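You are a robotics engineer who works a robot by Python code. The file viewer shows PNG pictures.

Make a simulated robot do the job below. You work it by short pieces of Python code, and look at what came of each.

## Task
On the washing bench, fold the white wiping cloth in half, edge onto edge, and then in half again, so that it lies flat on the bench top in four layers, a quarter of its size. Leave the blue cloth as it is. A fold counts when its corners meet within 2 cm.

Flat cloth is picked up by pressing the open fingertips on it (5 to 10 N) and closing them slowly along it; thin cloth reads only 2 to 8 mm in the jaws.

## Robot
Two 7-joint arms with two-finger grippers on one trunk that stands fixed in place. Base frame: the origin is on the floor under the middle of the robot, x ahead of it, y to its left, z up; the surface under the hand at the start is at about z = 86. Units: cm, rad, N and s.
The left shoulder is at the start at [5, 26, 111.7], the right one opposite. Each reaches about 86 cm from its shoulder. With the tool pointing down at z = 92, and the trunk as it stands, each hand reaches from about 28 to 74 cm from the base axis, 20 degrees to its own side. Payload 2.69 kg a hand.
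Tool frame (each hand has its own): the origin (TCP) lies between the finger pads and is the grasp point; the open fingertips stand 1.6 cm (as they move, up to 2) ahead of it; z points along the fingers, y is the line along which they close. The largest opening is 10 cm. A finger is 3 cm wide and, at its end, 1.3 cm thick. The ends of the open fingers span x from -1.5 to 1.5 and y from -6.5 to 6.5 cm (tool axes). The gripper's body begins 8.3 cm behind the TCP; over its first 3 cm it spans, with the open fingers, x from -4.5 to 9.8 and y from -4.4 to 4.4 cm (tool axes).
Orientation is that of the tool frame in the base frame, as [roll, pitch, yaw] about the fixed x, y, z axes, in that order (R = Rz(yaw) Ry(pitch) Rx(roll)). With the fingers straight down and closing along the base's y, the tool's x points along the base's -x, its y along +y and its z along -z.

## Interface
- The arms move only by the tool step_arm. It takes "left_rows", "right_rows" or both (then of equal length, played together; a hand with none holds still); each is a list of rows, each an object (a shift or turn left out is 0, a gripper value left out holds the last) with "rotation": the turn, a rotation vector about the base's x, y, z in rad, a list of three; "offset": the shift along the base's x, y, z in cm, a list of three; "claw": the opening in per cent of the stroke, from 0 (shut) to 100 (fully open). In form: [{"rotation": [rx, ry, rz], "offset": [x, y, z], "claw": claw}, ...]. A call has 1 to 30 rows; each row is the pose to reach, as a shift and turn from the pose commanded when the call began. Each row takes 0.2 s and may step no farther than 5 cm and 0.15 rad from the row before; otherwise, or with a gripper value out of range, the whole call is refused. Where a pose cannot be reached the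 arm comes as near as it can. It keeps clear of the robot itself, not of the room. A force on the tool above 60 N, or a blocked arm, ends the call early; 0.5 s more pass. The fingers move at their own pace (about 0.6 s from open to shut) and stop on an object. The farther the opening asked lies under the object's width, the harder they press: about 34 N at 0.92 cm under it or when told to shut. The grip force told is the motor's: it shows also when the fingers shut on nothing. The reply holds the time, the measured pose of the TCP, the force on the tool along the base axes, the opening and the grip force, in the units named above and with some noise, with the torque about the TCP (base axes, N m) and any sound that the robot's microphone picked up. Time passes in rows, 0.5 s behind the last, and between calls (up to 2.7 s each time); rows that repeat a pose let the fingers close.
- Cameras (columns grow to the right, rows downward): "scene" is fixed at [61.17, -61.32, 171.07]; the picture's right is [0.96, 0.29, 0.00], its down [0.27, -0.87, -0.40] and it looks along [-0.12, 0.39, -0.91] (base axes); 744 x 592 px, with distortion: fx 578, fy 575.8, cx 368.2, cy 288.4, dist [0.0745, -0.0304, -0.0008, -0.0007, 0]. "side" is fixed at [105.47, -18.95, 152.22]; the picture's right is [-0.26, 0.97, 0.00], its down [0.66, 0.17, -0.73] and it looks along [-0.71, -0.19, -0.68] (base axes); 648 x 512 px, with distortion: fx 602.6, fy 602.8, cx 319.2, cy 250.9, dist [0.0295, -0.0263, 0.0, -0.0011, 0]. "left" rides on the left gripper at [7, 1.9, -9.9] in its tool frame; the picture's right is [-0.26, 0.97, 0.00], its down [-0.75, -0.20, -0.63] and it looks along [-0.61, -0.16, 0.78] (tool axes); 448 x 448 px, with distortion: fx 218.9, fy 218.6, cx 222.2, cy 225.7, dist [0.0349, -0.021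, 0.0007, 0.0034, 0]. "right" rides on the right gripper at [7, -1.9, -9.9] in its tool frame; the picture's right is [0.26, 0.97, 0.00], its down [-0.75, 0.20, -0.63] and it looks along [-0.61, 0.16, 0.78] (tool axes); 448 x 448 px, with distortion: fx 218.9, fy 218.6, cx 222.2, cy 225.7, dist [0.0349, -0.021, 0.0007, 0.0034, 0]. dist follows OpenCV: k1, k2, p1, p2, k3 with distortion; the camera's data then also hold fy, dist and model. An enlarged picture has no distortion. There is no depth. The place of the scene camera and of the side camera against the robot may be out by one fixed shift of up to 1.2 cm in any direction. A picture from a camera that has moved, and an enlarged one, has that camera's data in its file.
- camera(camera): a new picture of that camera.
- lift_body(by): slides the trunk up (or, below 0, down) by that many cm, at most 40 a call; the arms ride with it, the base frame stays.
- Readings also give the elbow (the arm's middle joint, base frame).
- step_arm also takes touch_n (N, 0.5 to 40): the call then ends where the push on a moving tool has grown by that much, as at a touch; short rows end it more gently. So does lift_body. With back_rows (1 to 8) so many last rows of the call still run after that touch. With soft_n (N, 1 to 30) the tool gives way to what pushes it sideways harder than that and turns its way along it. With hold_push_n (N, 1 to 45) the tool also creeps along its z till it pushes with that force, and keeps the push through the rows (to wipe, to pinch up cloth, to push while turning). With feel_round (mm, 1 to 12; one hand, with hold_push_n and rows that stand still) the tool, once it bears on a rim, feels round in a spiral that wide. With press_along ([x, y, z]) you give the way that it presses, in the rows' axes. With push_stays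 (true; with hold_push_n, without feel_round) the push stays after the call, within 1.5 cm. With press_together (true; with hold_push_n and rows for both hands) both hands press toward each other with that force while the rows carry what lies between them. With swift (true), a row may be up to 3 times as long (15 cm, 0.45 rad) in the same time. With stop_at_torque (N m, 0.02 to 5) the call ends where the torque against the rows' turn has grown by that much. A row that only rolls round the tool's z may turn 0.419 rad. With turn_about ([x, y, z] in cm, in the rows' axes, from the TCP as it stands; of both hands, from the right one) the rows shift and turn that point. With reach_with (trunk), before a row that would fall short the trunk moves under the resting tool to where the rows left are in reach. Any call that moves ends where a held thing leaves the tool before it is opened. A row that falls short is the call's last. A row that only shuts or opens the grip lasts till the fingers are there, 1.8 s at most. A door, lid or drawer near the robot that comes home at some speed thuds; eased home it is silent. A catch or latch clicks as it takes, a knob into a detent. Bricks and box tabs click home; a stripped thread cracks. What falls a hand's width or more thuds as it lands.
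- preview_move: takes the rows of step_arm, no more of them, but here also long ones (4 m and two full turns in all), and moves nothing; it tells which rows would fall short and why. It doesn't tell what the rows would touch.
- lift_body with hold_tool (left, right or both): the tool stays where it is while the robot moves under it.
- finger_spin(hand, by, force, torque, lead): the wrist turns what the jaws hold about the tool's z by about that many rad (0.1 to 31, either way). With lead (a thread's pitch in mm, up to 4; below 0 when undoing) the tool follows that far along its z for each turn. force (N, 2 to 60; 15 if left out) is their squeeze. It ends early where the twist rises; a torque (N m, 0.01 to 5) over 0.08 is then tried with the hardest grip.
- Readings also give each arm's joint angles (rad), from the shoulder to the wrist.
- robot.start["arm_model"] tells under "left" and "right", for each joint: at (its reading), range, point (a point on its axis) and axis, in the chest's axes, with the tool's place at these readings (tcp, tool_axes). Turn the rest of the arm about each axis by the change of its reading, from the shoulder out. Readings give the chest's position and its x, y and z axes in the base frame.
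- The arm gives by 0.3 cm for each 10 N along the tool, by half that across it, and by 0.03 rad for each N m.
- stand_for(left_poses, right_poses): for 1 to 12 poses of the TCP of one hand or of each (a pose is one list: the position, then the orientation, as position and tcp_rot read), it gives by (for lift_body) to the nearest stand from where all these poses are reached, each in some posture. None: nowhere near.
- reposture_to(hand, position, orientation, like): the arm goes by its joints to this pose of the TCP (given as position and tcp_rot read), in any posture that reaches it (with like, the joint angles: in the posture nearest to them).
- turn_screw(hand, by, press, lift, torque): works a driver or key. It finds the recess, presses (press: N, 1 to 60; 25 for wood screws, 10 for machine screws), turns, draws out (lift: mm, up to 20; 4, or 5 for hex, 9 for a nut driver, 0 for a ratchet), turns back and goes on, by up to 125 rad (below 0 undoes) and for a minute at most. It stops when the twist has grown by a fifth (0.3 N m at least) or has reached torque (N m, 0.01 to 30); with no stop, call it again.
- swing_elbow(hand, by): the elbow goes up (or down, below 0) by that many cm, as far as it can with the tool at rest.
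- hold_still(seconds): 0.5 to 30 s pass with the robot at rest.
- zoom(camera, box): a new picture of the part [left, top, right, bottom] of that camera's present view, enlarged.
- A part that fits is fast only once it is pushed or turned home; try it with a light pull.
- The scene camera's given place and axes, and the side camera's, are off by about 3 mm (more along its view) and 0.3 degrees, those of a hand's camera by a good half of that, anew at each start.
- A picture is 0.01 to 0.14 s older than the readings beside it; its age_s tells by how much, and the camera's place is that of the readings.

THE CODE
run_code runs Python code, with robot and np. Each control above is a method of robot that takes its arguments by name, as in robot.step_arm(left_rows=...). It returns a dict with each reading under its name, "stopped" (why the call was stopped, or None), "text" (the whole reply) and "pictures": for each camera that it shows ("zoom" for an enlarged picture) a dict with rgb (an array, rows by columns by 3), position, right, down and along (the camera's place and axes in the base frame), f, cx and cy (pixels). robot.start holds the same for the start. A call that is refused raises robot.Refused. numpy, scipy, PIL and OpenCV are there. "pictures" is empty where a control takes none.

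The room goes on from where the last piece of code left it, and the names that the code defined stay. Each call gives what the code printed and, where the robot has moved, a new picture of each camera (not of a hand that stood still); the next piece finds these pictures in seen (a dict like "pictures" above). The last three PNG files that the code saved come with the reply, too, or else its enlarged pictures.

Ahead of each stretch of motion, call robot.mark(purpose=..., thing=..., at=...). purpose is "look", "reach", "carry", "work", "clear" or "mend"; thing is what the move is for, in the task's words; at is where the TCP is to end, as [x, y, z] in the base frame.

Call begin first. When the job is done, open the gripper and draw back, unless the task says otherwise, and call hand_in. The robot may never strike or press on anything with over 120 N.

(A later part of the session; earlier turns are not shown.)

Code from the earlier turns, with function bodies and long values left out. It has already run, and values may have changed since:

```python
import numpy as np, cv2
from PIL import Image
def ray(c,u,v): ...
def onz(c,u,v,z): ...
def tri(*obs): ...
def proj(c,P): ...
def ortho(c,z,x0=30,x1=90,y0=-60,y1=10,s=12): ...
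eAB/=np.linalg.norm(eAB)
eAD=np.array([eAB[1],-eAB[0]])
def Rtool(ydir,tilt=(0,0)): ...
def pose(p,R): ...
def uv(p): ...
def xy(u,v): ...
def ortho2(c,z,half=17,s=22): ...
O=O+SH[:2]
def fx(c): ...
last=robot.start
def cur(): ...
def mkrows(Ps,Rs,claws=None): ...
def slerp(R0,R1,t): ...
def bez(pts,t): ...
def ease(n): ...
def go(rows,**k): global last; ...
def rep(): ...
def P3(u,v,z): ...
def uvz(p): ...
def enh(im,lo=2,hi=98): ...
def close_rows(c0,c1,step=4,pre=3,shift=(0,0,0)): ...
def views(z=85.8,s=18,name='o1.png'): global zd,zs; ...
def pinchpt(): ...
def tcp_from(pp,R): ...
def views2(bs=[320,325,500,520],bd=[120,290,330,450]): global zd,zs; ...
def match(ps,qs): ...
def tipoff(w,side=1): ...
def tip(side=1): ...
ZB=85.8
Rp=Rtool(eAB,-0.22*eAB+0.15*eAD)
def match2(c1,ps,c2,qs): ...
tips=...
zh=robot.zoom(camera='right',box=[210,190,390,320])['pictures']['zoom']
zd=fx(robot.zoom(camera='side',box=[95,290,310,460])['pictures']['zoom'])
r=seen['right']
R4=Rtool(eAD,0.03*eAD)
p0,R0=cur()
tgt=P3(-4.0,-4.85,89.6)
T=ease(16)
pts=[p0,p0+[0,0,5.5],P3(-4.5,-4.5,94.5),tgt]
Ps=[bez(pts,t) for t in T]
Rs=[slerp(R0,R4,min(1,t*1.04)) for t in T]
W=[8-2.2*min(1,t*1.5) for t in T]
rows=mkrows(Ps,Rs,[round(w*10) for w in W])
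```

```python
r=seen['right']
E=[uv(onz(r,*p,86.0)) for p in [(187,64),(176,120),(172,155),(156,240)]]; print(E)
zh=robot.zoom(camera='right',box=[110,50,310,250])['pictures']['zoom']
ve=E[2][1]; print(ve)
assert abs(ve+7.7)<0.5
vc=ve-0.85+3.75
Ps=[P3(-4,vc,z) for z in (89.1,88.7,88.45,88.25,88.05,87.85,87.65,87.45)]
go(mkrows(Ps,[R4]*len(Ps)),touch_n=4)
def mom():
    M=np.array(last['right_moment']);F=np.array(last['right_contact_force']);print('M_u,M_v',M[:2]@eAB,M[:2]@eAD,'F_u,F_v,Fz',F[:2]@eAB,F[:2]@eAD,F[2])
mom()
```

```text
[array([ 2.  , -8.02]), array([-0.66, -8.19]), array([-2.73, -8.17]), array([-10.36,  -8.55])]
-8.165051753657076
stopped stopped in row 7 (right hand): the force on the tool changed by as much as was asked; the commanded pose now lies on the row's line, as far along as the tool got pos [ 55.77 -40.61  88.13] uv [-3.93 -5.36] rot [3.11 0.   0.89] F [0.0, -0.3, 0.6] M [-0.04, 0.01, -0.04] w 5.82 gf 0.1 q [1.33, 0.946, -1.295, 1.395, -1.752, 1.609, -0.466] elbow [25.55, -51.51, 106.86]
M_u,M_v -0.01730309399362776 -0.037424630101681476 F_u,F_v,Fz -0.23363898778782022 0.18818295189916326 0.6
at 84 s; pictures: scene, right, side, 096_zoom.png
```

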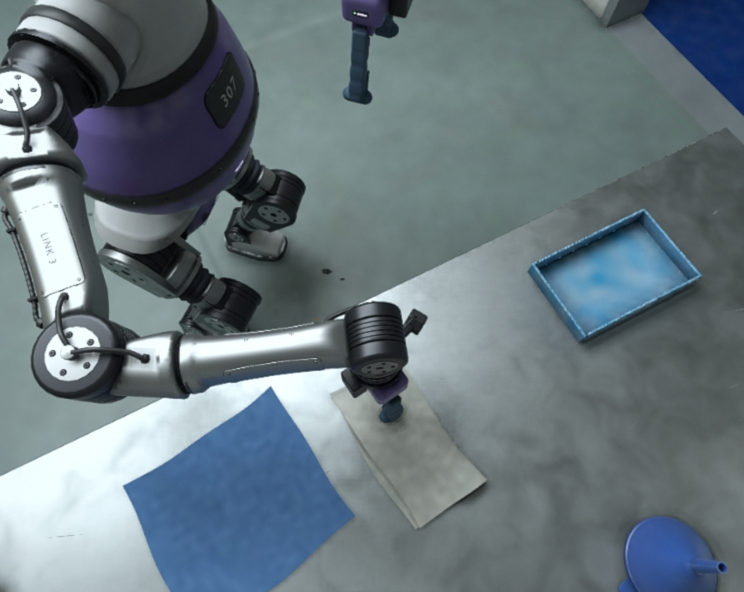

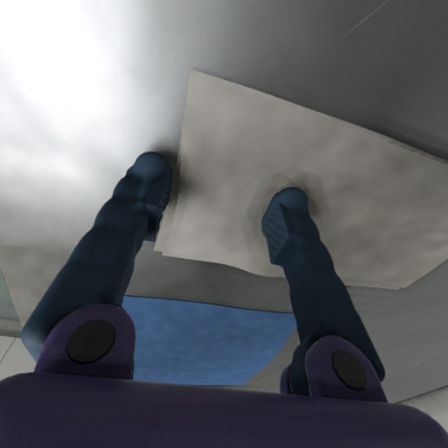

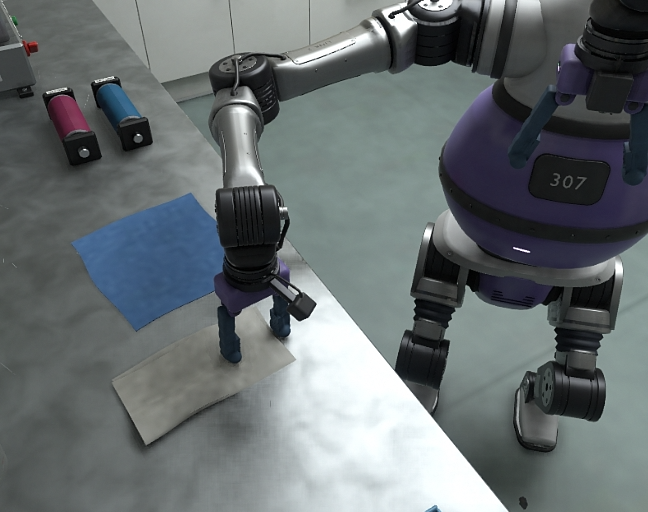

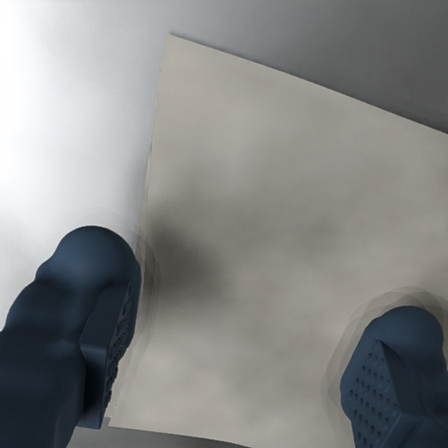

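```python
ax=np.cross([0,0,-1.],[*eAD,0])
def pinch_rows(cs,c0,dtilt,pre=3):
    n=len(cs)
    return [{'offset':[0,0,0]}]*pre+[{'offset':[float(x) for x in (*(eAD*(c0-c)/20*0.97),0)],'rotation':[float(x) for x in ax*dtilt*(i+1)/n],'claw':float(c)} for i,c in enumerate(cs)]
robot.mark(purpose='reach',thing='white wiping cloth, pinch both layers of its near edge',at=[float(x) for x in P3(-4,-2.8,88.0)])
t0=last['clock']
go(pinch_rows([54,50,46,42,38,34,30,26],58,0.025),hold_push_n=7);mom()
print(last['clock']-t0)
z=robot.zoom(camera='right',box=[130,60,350,280])
z=robot.zoom(camera='side',box=[190,290,310,390])
```

```text
stopped None pos [ 57.04 -41.6   87.99] uv [-3.9  -3.75] rot [ 3.08 -0.01  0.89] F [-2.1, 0.5, 7.0] M [-0.05, 0.02, -0.04] w 2.58 gf 0.1 q [1.333, 0.93, -1.295, 1.34, -1.772, 1.587, -0.504] elbow [25.74, -51.34, 107.37]
M_u,M_v -0.015787892797339196 -0.05148536142458093 F_u,F_v,Fz -0.9278823503144425 -1.949111167680014 7.0
2.6000000000000085
at 86 s; pictures: scene, right, side, 100_zoom.png, 101_zoom.png
```

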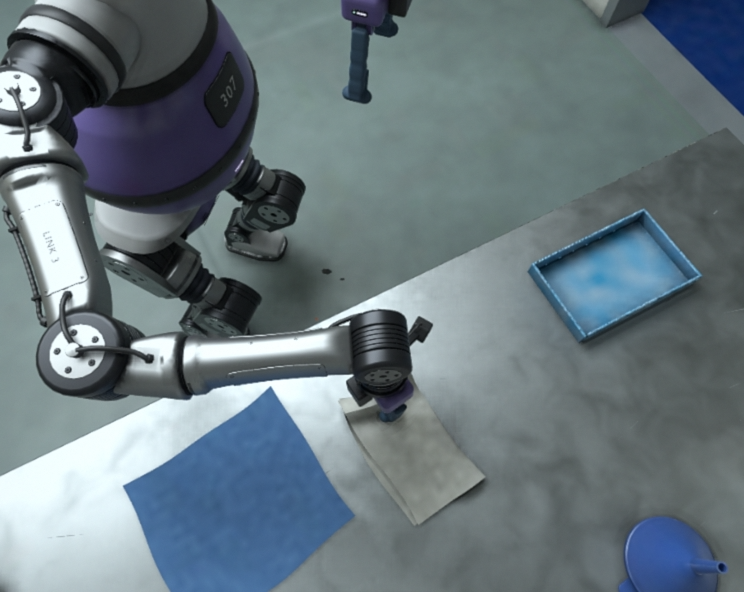

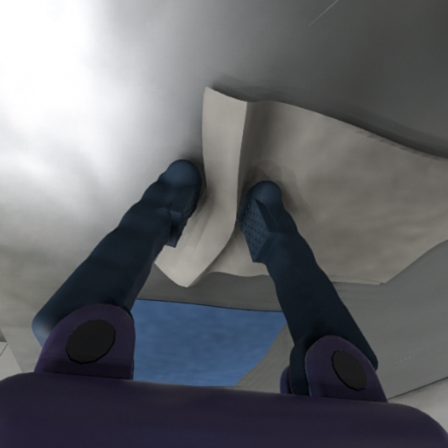

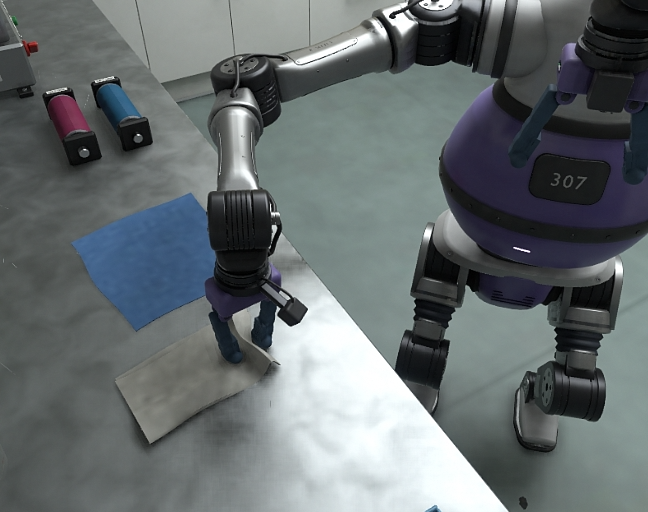

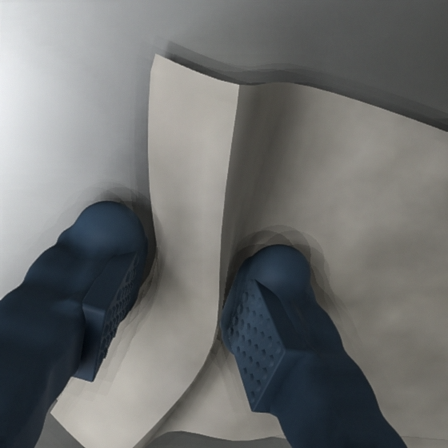

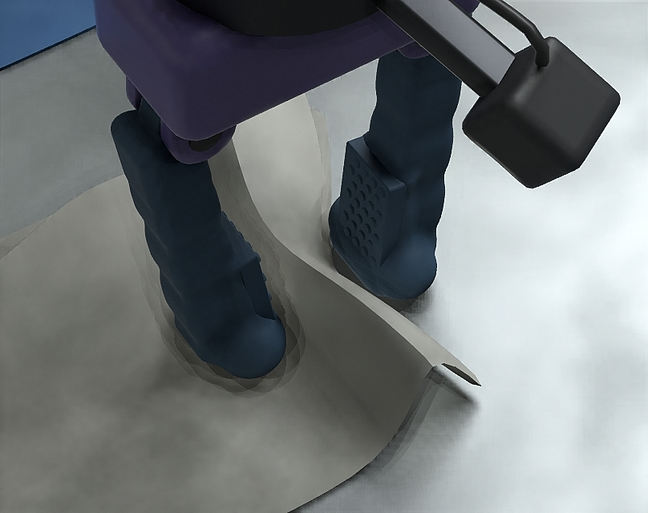

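```python
rows=pinch_rows([22,18,14,10,6],26,0.015,pre=0)
rows.append({**rows[-1],'offset':[float(x) for x in (*(eAD*1.05),0)],'claw':0.0})
t0=last['clock']
go(rows,hold_push_n=6);mom()
print(last['clock']-t0, uvz(pinchpt()))
z=robot.zoom(camera='right',box=[130,60,350,280]);Image.fromarray(z['pictures']['zoom']['rgb']).save('h.png')
zs=fx(robot.zoom(camera='scene',box=[310,330,510,550])['pictures']['zoom']);zd=fx(robot.zoom(camera='side',box=[95,290,310,460])['pictures']['zoom'])
Image.fromarray(zd['rgb']).save('zd.png')
Image.fromarray(np.concatenate([ortho2(zs,86.0,s=18),ortho2(zd,86.0,s=18)],1)).save('o1.png')
```

```text
stopped None pos [ 57.86 -42.22  88.03] uv [-3.87 -2.72] rot [ 3.07 -0.    0.89] F [-1.2, 0.8, 4.8] M [-0.08, -0.04, -0.02] w 0.82 gf 32.9 q [1.337, 0.918, -1.3, 1.307, -1.792, 1.573, -0.527] elbow [26.15, -50.85, 107.27]
M_u,M_v -0.08133398554481958 -0.037212669823530296 F_u,F_v,Fz -0.12969450682913236 -1.4363771562157164 4.8
1.7999999999999972 [-3.87 -2.64 86.93]
at 88 s; pictures: scene, right, side, h.png, zd.png, o1.png
```

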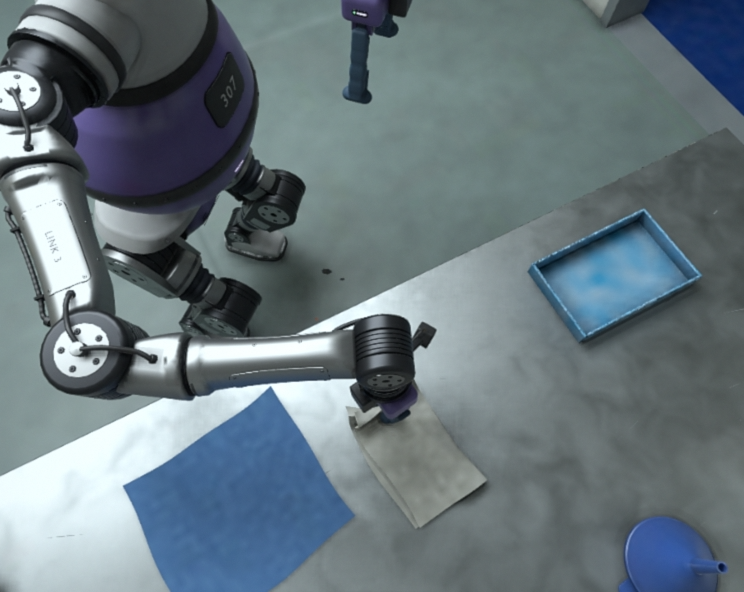

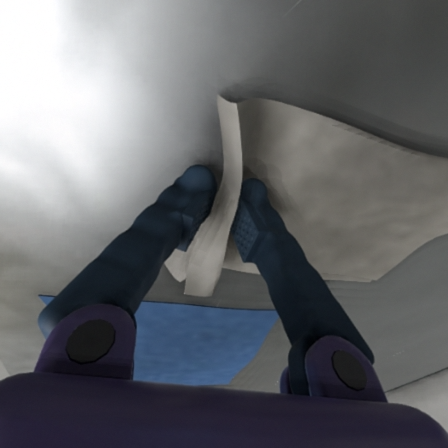

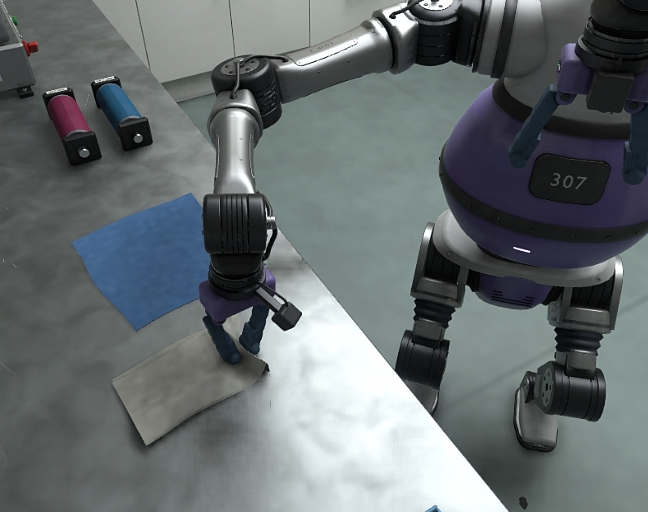

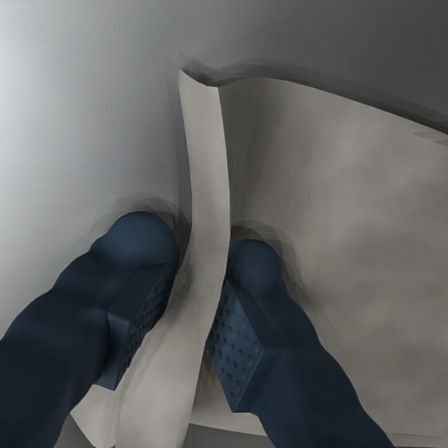

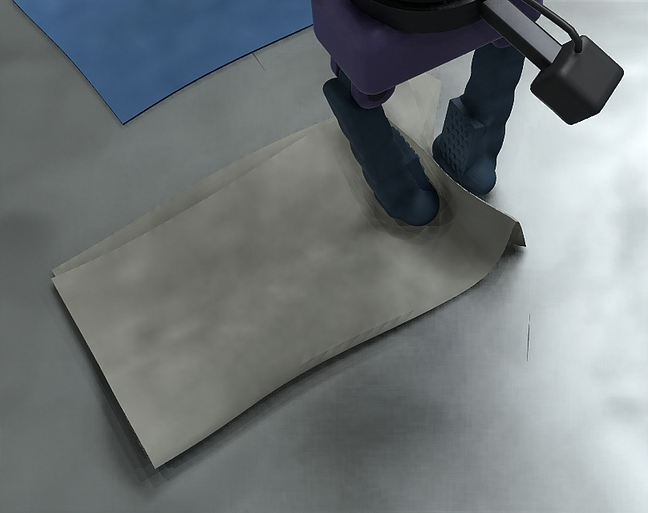

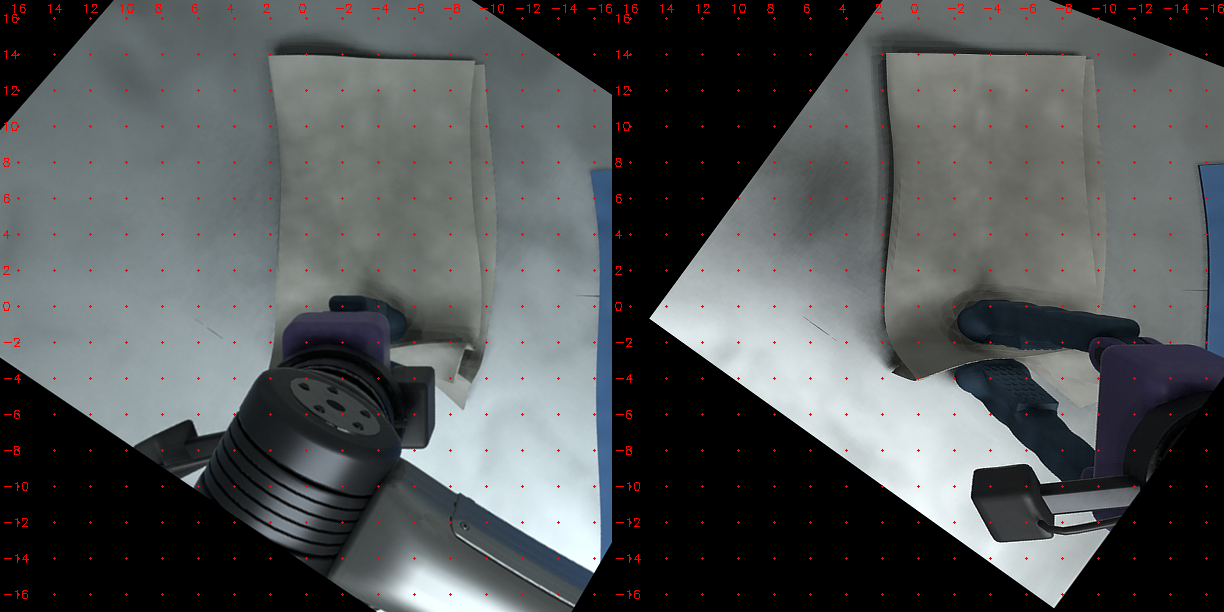

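```python
pp0=pinchpt();p0,R0=cur()
R5=Rtool(eAD,0.17*eAD)
T=ease(16); pts=[pp0,P3(-3.87,-2.5,ZB+6.6),P3(-3.87,5.2,ZB+8.9),P3(-3.87,7.5,ZB+3.1)]
PP=[bez(pts,t) for t in T]
print(np.array([[*(uvz(p)-[0,0,ZB]),np.hypot(uvz(p)[1]-2.8,p[2]-ZB-0.4)] for p in PP]))
Rs=[slerp(R0,R5,t**2) for t in T]
Ps=[tcp_from(p,R) for p,R in zip(PP,Rs)]
rows=mkrows(Ps,Rs)
pv=robot.preview_move(right_rows=rows)['text'];print(pv)
assert 'every row' in pv
robot.mark(purpose='work',thing='white wiping cloth, second fold: near edge onto far edge',at=[float(x) for x in Ps[-1]])
go(rows);print(uvz(pinchpt()))
def views3(bs=[340,380,510,550],bd=[95,320,260,460]):
    global zs,zd
    zs=fx(robot.zoom(camera='scene',box=bs)['pictures']['zoom']);zd=fx(robot.zoom(camera='side',box=bd)['pictures']['zoom'])
    Image.fromarray(zd['rgb']).save('zd.png');Image.fromarray(zs['rgb']).save('zs.png')
    Image.fromarray(np.concatenate([ortho2(zs,86.0,s=18),ortho2(zd,86.0,s=18)],1)).save('o1.png')
views3()
```

```text
[[-3.87 -2.59  1.71  5.55]
 [-3.87 -2.46  2.4   5.63]
 [-3.87 -2.2   3.17  5.71]
 [-3.87 -1.77  3.97  5.8 ]
 [-3.87 -1.15  4.74  5.87]
 [-3.87 -0.36  5.43  5.94]
 [-3.87  0.58  5.98  6.01]
 [-3.87  1.62  6.34  6.06]
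 [-3.87  2.7   6.49  6.09]
 [-3.87  3.77  6.41  6.08]
 [-3.87  4.74  6.11  6.03]
 [-3.87  5.6   5.63  5.93]
 [-3.87  6.3   5.03  5.8 ]
 [-3.87  6.84  4.36  5.65]
 [-3.87  7.23  3.7   5.52]
 [-3.87  7.5   3.1   5.42]]
every row is in reach
stopped None pos [ 65.73 -48.56  89.77] uv [-3.87  7.38] rot [2.98 0.01 0.89] F [-0.1, 0.5, 2.4] M [-0.01, 0.05, -0.02] w 0.7 gf 30.4 q [1.44, 0.705, -1.314, 0.768, -1.873, 1.501, -0.848] elbow [31.13, -45.8, 108.81]
[-3.88  7.56 88.68]
at 92 s; pictures: scene, right, side, zd.png, zs.png, o1.png
```

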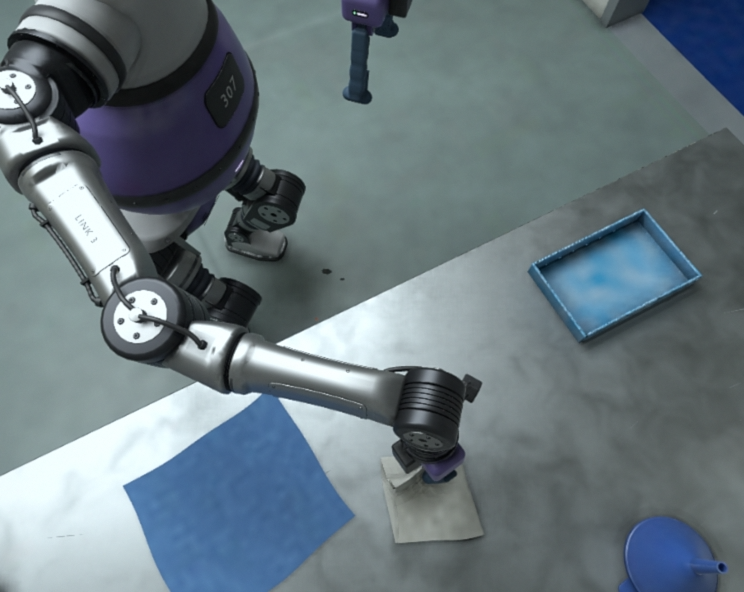

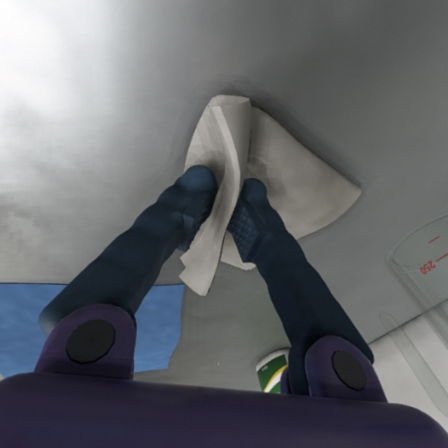

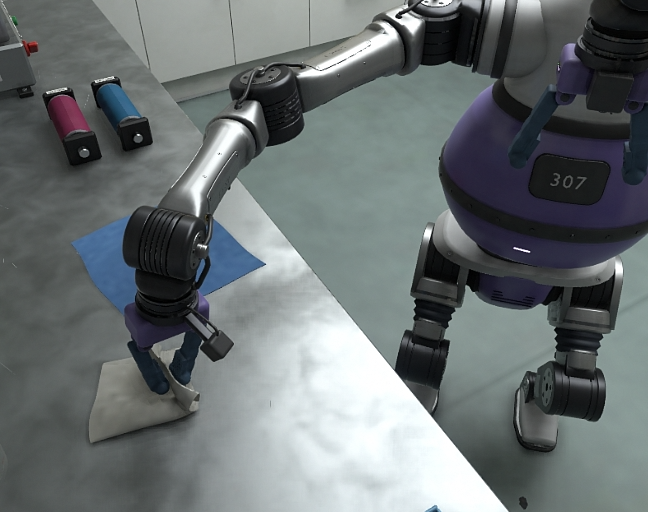

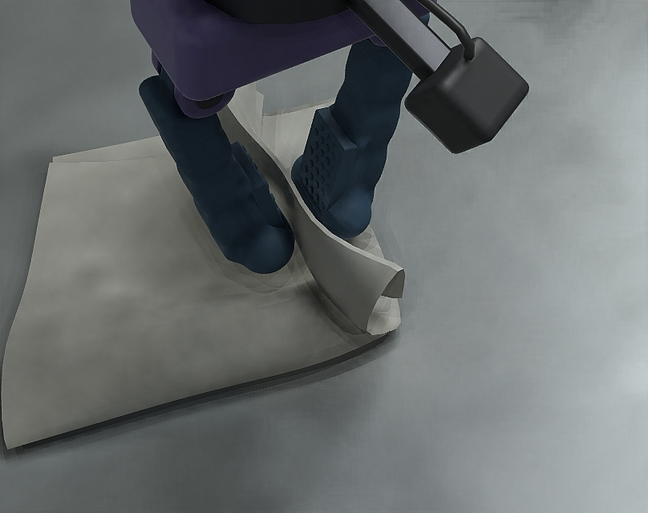

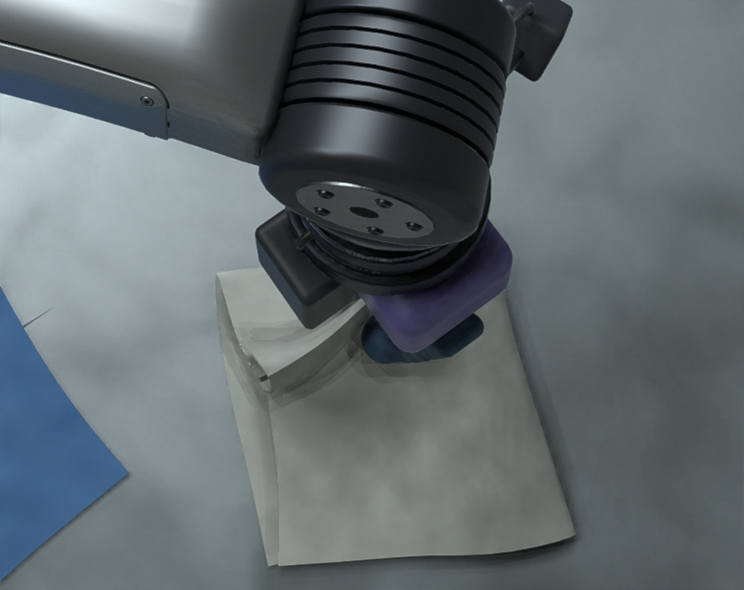

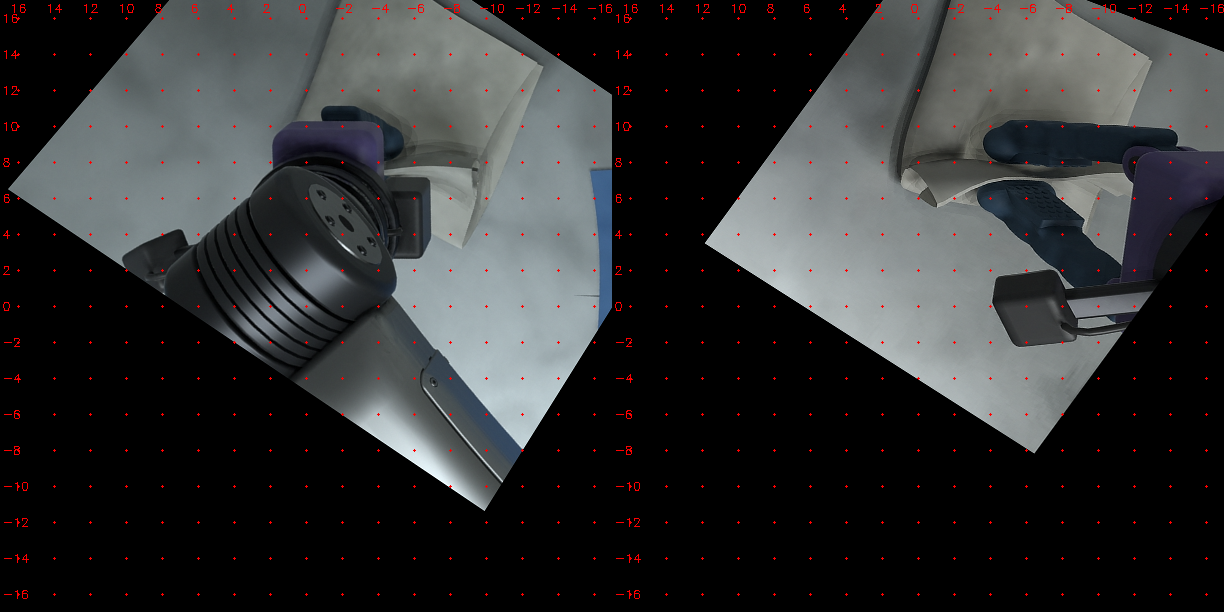

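```python
O0=O.copy()
def orthoc(c,z,cu,cv,half=11,s=28):
    us=np.arange(cu+half,cu-half,-1/s); vs=np.arange(cv+half,cv-half,-1/s)
    V,U=np.meshgrid(vs,us,indexing='ij')
    P=O+U[...,None]*eAB+V[...,None]*eAD
    w=proj(c,np.concatenate([P.reshape(-1,2),np.full((U.size,1),z)],1)).reshape(*U.shape,2).astype(np.float32)
    im=np.ascontiguousarray(cv2.remap(c['rgb'],w[...,0],w[...,1],cv2.INTER_CUBIC))
    for i in range(-30,31,2):
        q=int(round((cu+half-i)*s)); cv2.putText(im,str(i),(q-8,12),0,0.4,(255,0,0),1)
        q2=int(round((cv+half-i)*s)); cv2.putText(im,str(i),(2,q2+4),0,0.4,(255,0,0),1)
        for j in range(-30,31,2): cv2.circle(im,(q,int(round((cv+half-j)*s))),1,(255,0,0),-1)
    return im
zd=fx(robot.zoom(camera='side',box=[75,325,225,455])['pictures']['zoom']);Image.fromarray(zd['rgb']).save('zd.png')
zh=robot.zoom(camera='right',box=[160,80,380,300])['pictures']['zoom'];Image.fromarray(zh['rgb']).save('zh.png')
Image.fromarray(np.concatenate([orthoc(zs,86.0,-5,11),orthoc(zd,86.0,-5,11)],1)).save('o1.png')
print(uv(onz(seen['right'],*(398,248),85.8)),uv(onz(seen['right'],*(420,228),85.8)),uv(onz(seen['right'],*(390,262),85.8)))
```

```text
[-8.63 29.22] [-5.7  29.21] [-10.89  30.26]
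at 92 s; pictures: zd.png, zh.png, o1.png
```

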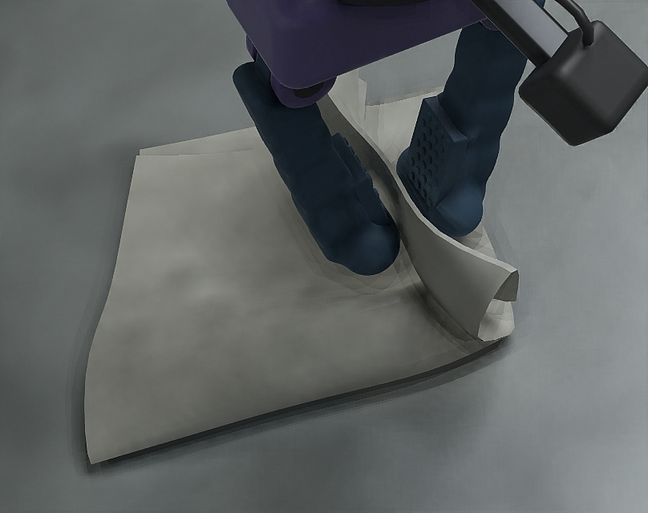

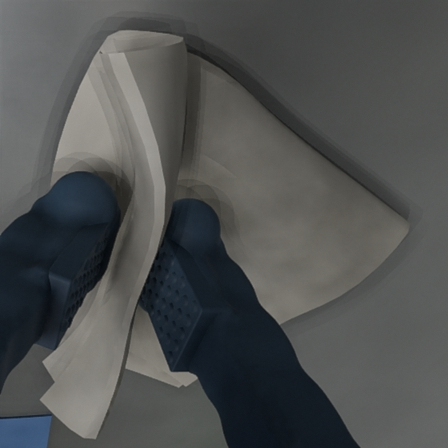

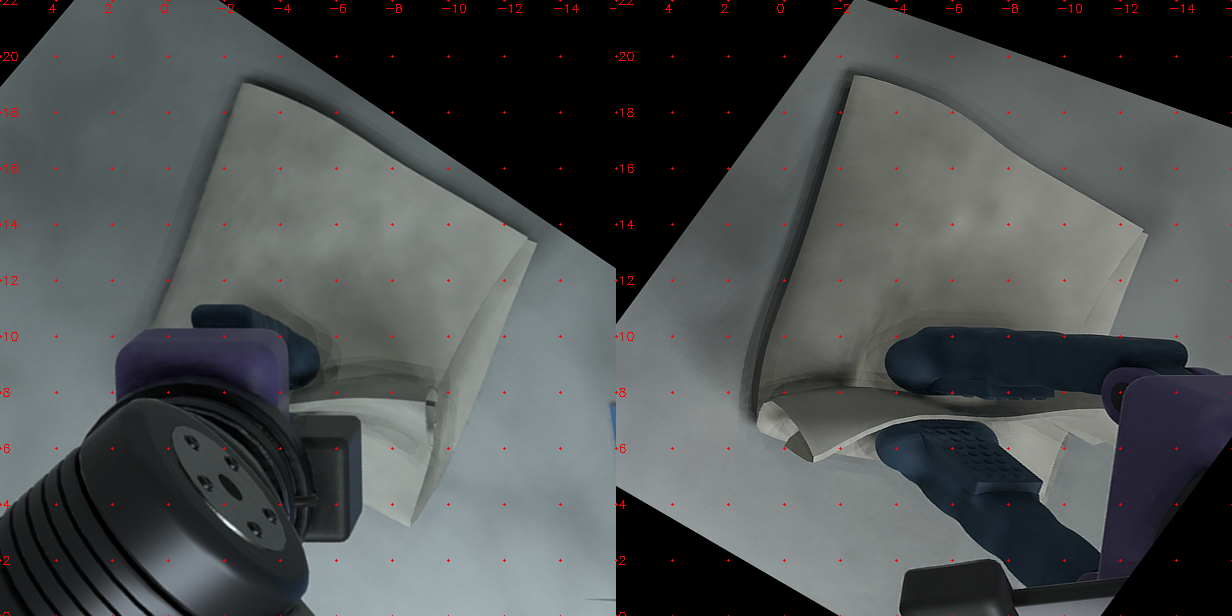

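```python
z=robot.zoom(camera='side',box=[150,360,230,430])['pictures']['zoom'];Image.fromarray(enh(z['rgb'])).save('a.png')
z=robot.zoom(camera='right',box=[175,85,285,195])['pictures']['zoom'];Image.fromarray(enh(z['rgb'])).save('b.png')
z=robot.zoom(camera='scene',box=[370,435,460,510])['pictures']['zoom'];Image.fromarray(enh(z['rgb'])).save('c.png')
```

```text
at 92 s; pictures: a.png, b.png, c.png
```

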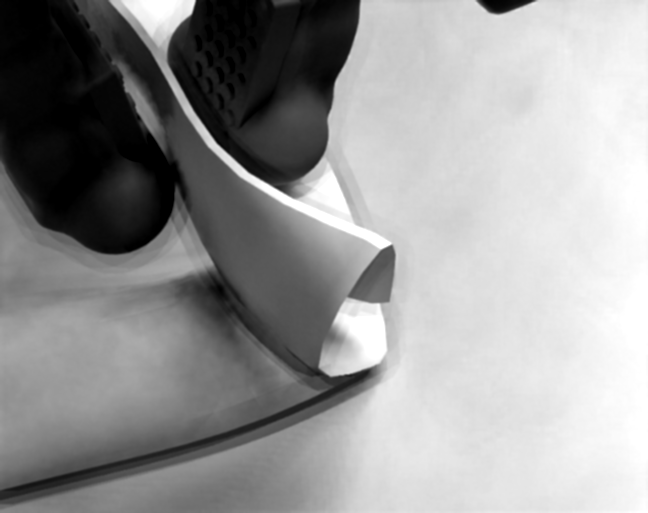

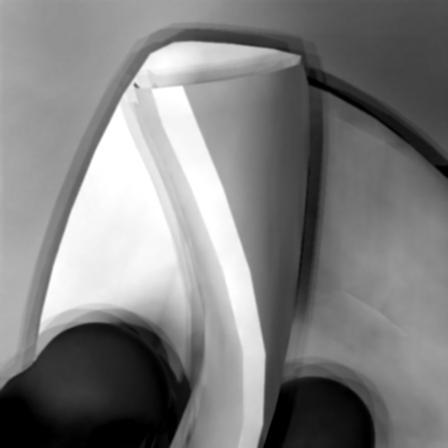

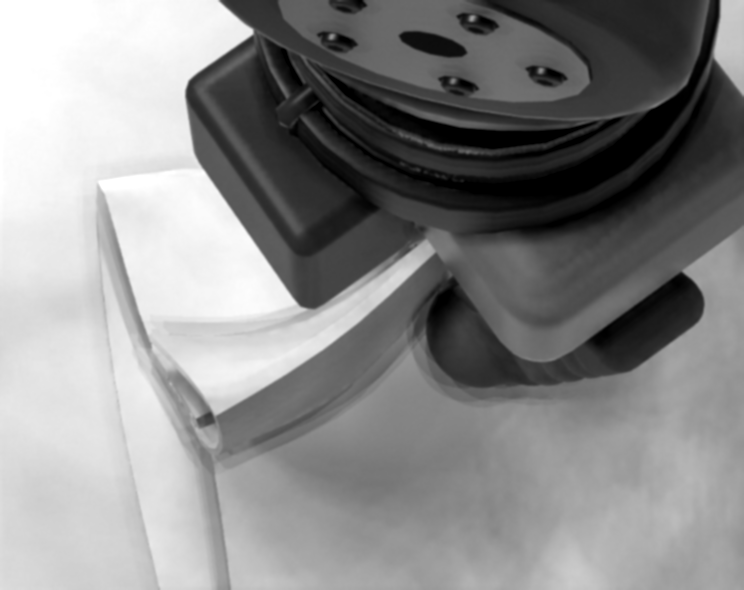

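```python
def dvec(deg): a=np.radians(deg); return -np.sin(a)*eAB+np.cos(a)*eAD
pp0=pinchpt();p0,R0=cur()
R6=Rtool(dvec(20),0.03*dvec(20))
T=ease(9); pts=[pp0,P3(-3.9,7.3,ZB+5.3),P3(-3.7,6.2,ZB+7.0),P3(-3.2,4.4,ZB+7.6)]
Rs=[slerp(R0,R6,t) for t in T]; Ps=[tcp_from(bez(pts,t),R) for t,R in zip(T,Rs)]
rows=mkrows(Ps,Rs)
pv=robot.preview_move(right_rows=rows)['text'];print(pv)
assert 'every row' in pv
robot.mark(purpose='mend',thing='white wiping cloth, lift the skewed second fold open again',at=[float(x) for x in Ps[-1]])
go(rows);print(uvz(pinchpt()))
def views4(cu,cv,half=12,hand=None):
    global zs,zd
    out=[]
    for n in ('scene','side'):
        c=fx(robot.start['pictures'][n])
        w=proj(c,[P3(cu+a,cv+b,z) for a in (-half,half) for b in (-half,half) for z in (86,90)])
        H,W_=c['rgb'].shape[:2]
        box=[int(max(0,w[:,0].min())),int(max(0,w[:,1].min())),int(min(W_,w[:,0].max())),int(min(H,w[:,1].max()))]
        out.append(fx(robot.zoom(camera=n,box=box)['pictures']['zoom']))
    zs,zd=out
    Image.fromarray(zd['rgb']).save('zd.png');Image.fromarray(zs['rgb']).save('zs.png')
    Image.fromarray(np.concatenate([orthoc(zs,86.0,cu,cv,half,s=int(310/half)),orthoc(zd,86.0,cu,cv,half,s=int(310/half))],1)).save('o1.png')
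views4(-5,10,11)
```

```text
every row is in reach
stopped None pos [ 63.8  -46.22  94.27] uv [-3.26  4.41] rot [ 3.11 -0.    0.54] F [-0.1, 0.4, -0.5] M [-0.05, -0.01, 0.03] w 0.7 gf 29.6 q [1.51, 0.693, -1.276, 0.775, -1.819, 1.695, -0.485] elbow [31.34, -45.56, 110.54]
[-3.27  4.45 93.17]
at 94 s; pictures: scene, right, side, zd.png, zs.png, o1.png
```

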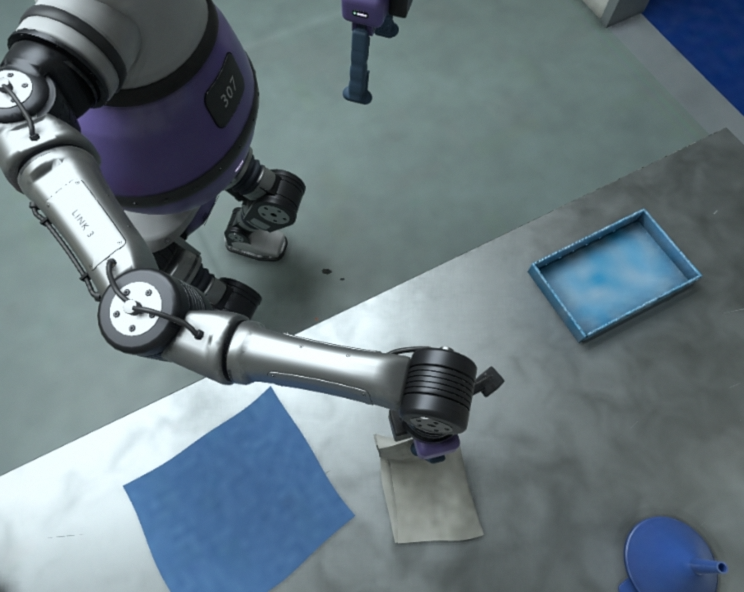

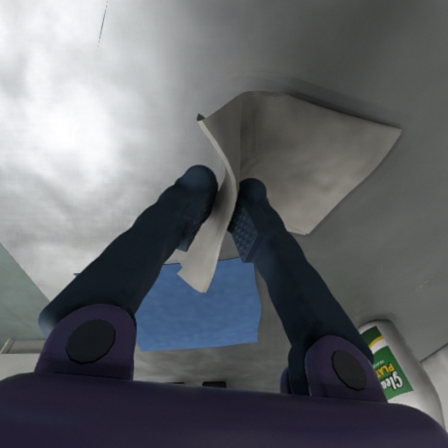

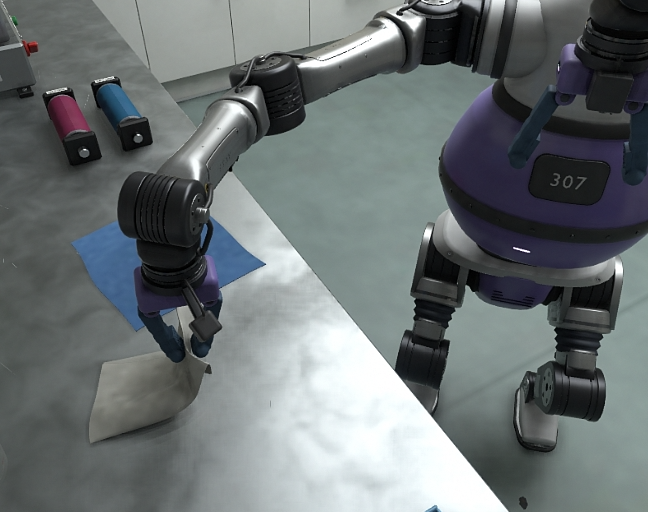

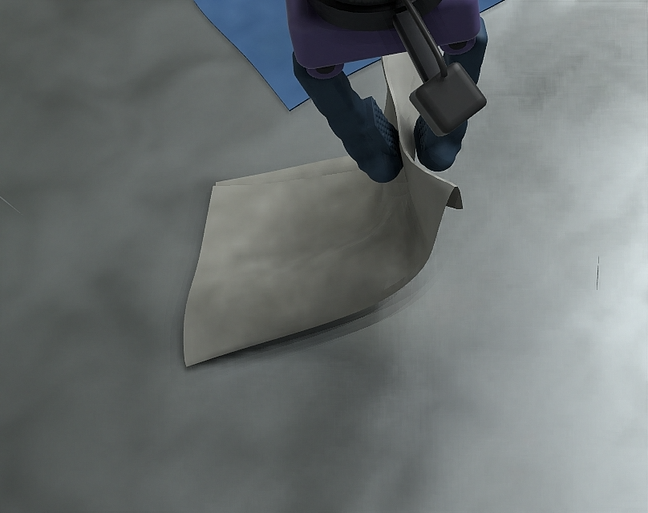

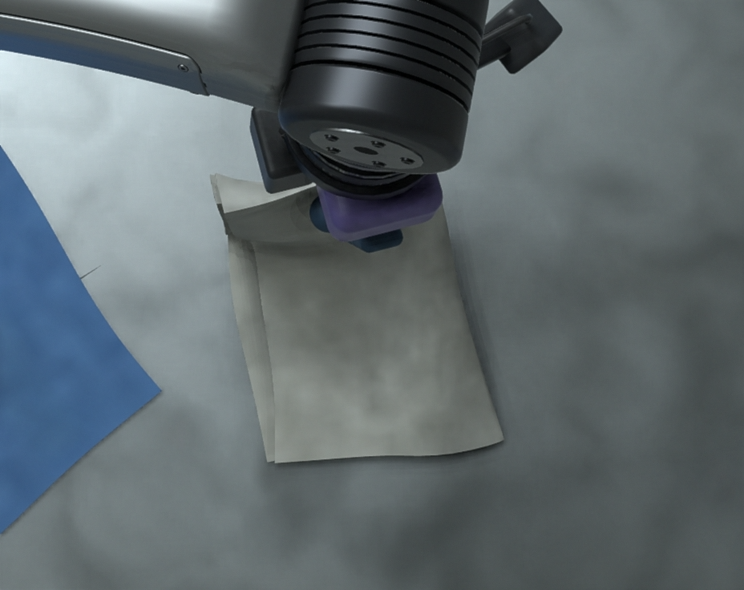

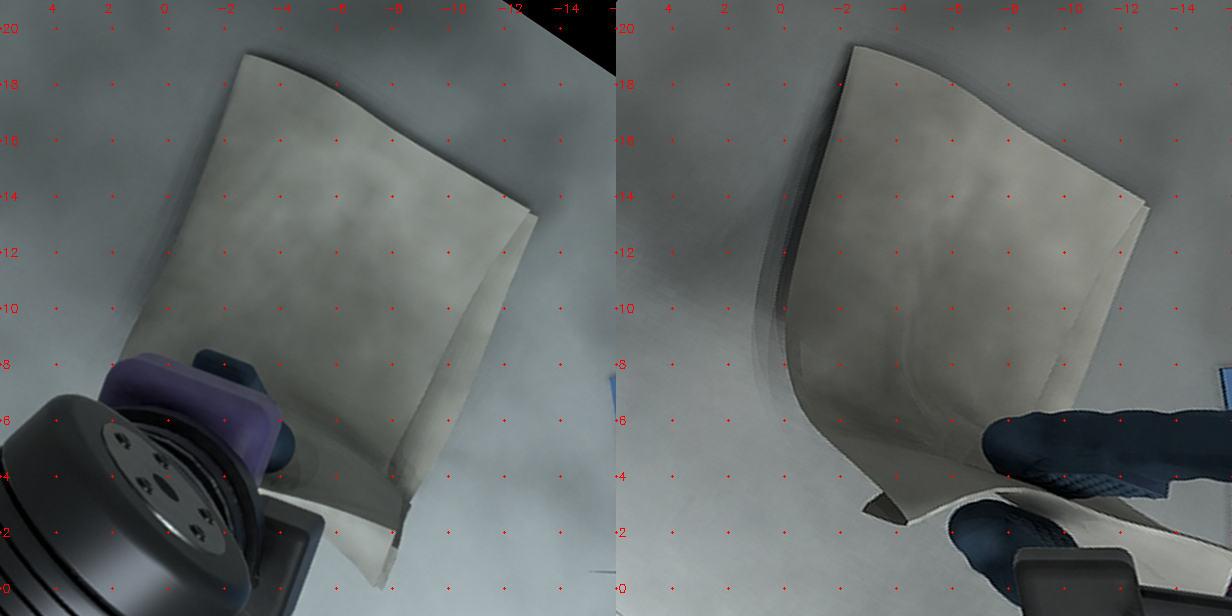

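```python
zh=robot.zoom(camera='right',box=[170,75,410,315])['pictures']['zoom'];Image.fromarray(zh['rgb']).save('zh.png')
r=seen['right']
def show(P): q=uvz(P); q[2]-=ZB; return q
for n,p,q in [('apex+u',(197,120),(459,186)),('edge+u',(199,114),(462,209)),('far+u',(401,129),(187,366))]:
    P,e=tri((r,*p),(zd,*q)); print(n,show(P),round(e[0],2))
for n,p,q in [('apex-u',(205,293),(221,213)),('edge-u',(178,275),(213,175))]:
    P,e=tri((r,*p),(zs,*q)); print(n,show(P),round(e[0],2))
match2(r,[(215,113),(230,101),(245,92),(265,92),(285,93),(310,101),(350,115)],zd,[(459,186),(447,203),(438,230),(428,260),(410,282),(380,302),(330,321),(260,343),(187,366)])
```

```text
apex+u [1.63 4.07 8.23] 0.17
edge+u [1.33 4.02 5.87] 0.21
far+u [-2.7  19.31 -0.18] 0.04
apex-u [-9.12  2.87  9.33] 0.12
edge-u [-8.3   1.03  8.23] 0.13
(215, 113) [ 1.89  4.69 94.12] 0.003
(230, 101) [ 2.25  5.32 94.07] 0.001
(245, 92) [ 2.21  6.13 92.19] 0.0
(265, 92) [ 1.56  7.69 88.74] 0.006
(285, 93) [ 1.25  9.11 87.9 ] 0.012
(310, 101) [ 0.43 11.1  87.05] 0.003
(350, 115) [-1.02 14.57 86.2 ] 0.019
at 94 s; pictures: zh.png
```

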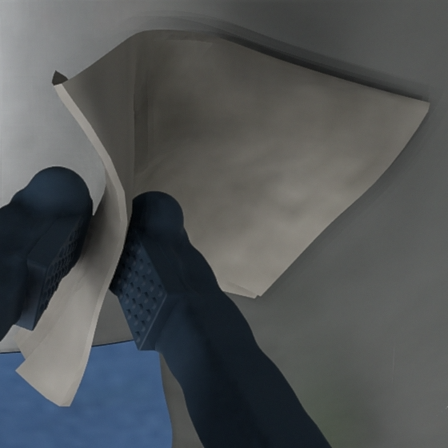

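```python
pp0=pinchpt();p0,R0=cur()
d=dvec(24); R7=Rtool(d,0.06*d)
T=ease(16); pts=[pp0,P3(-1.8,0.5,ZB+6.0),P3(0.4,-4.0,ZB+2.6),P3(1.8,-7.2,ZB+1.75)]
Rs=[slerp(R0,R7,t) for t in T]; Ps=[tcp_from(bez(pts,t),R) for t,R in zip(T,Rs)]
rows=mkrows(Ps,Rs)
pv=robot.preview_move(right_rows=rows)['text'];print(pv)
assert 'every row' in pv
robot.mark(purpose='mend',thing='white wiping cloth, lay it flat again within reach',at=[float(x) for x in Ps[-1]])
go(rows);print(uvz(pinchpt()))
views4(-1,-1,14)
```

```text
every row is in reach
stopped None pos [ 57.8  -34.89  88.82] uv [ 1.8  -7.37] rot [3.09 0.   0.48] F [0.2, -0.6, -0.4] M [0.02, 0.01, 0.07] w 0.7 gf 29.6 q [1.34, 0.799, -1.276, 1.363, -1.808, 1.663, 0.047] elbow [28.98, -48.45, 106.89]
[ 1.77 -7.31 87.72]
at 98 s; pictures: scene, right, side, zd.png, zs.png, o1.png
```

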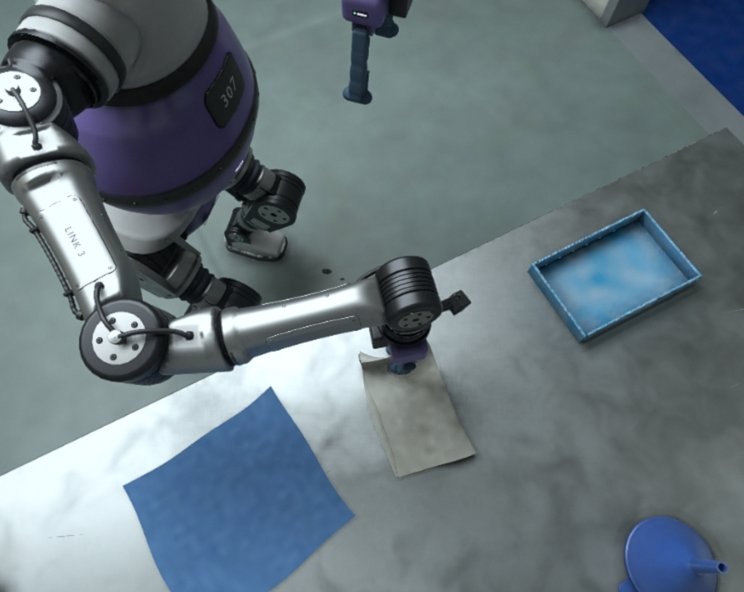

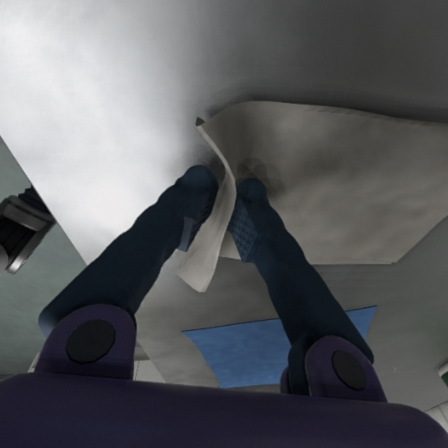

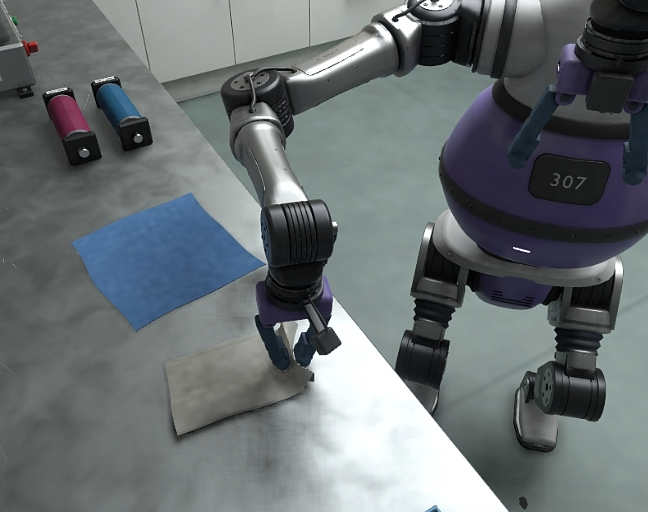

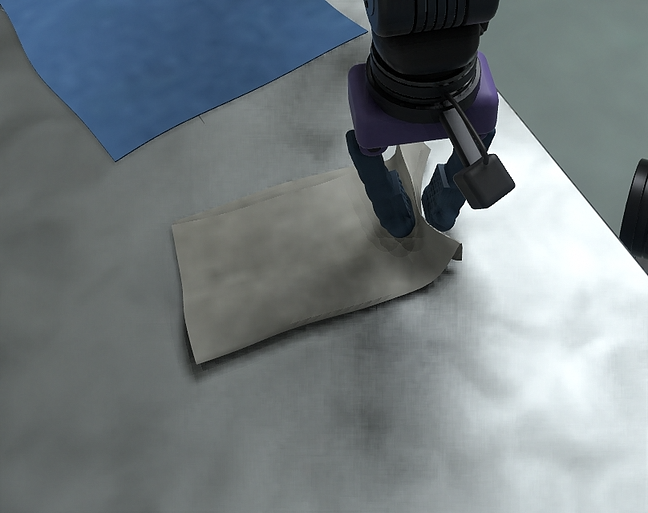

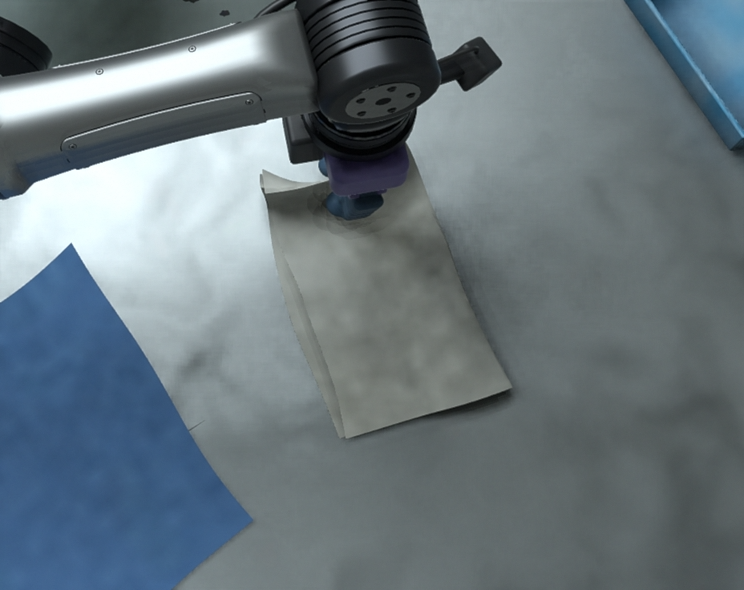

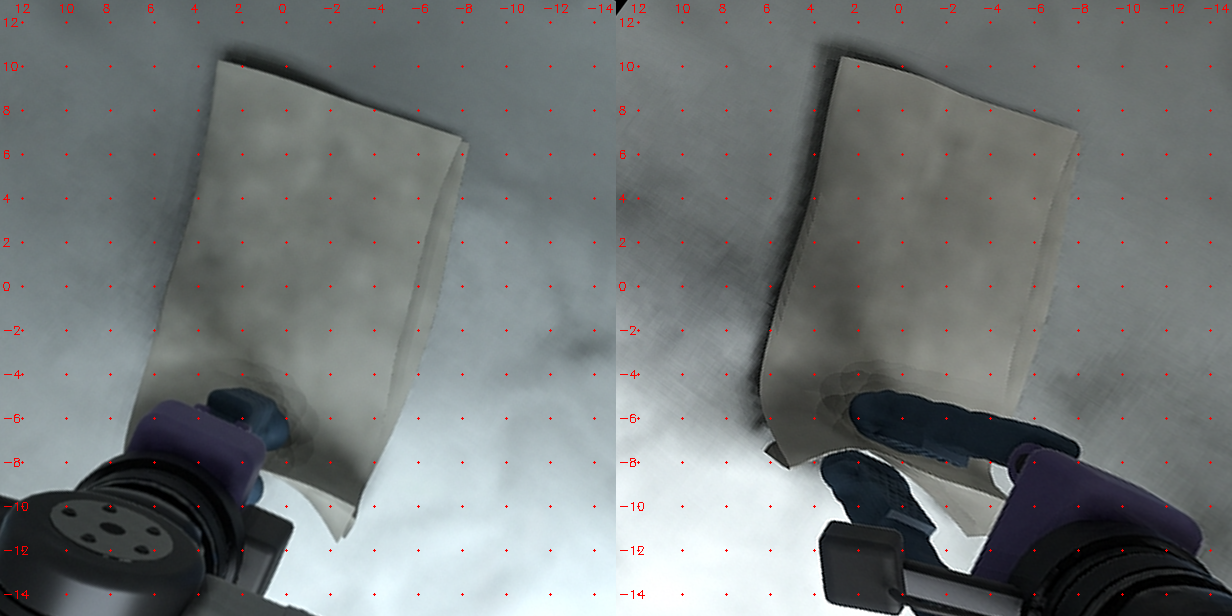

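```python
za=fx(robot.zoom(camera='side',box=[262,335,342,405])['pictures']['zoom']);Image.fromarray(za['rgb']).save('a.png')
zb=robot.zoom(camera='right',box=[170,90,260,180])['pictures']['zoom'];Image.fromarray(zb['rgb']).save('b.png')
zc=fx(robot.zoom(camera='scene',box=[345,325,445,405])['pictures']['zoom']);Image.fromarray(zc['rgb']).save('c.png')
```

```text
at 98 s; pictures: a.png, b.png, c.png
```

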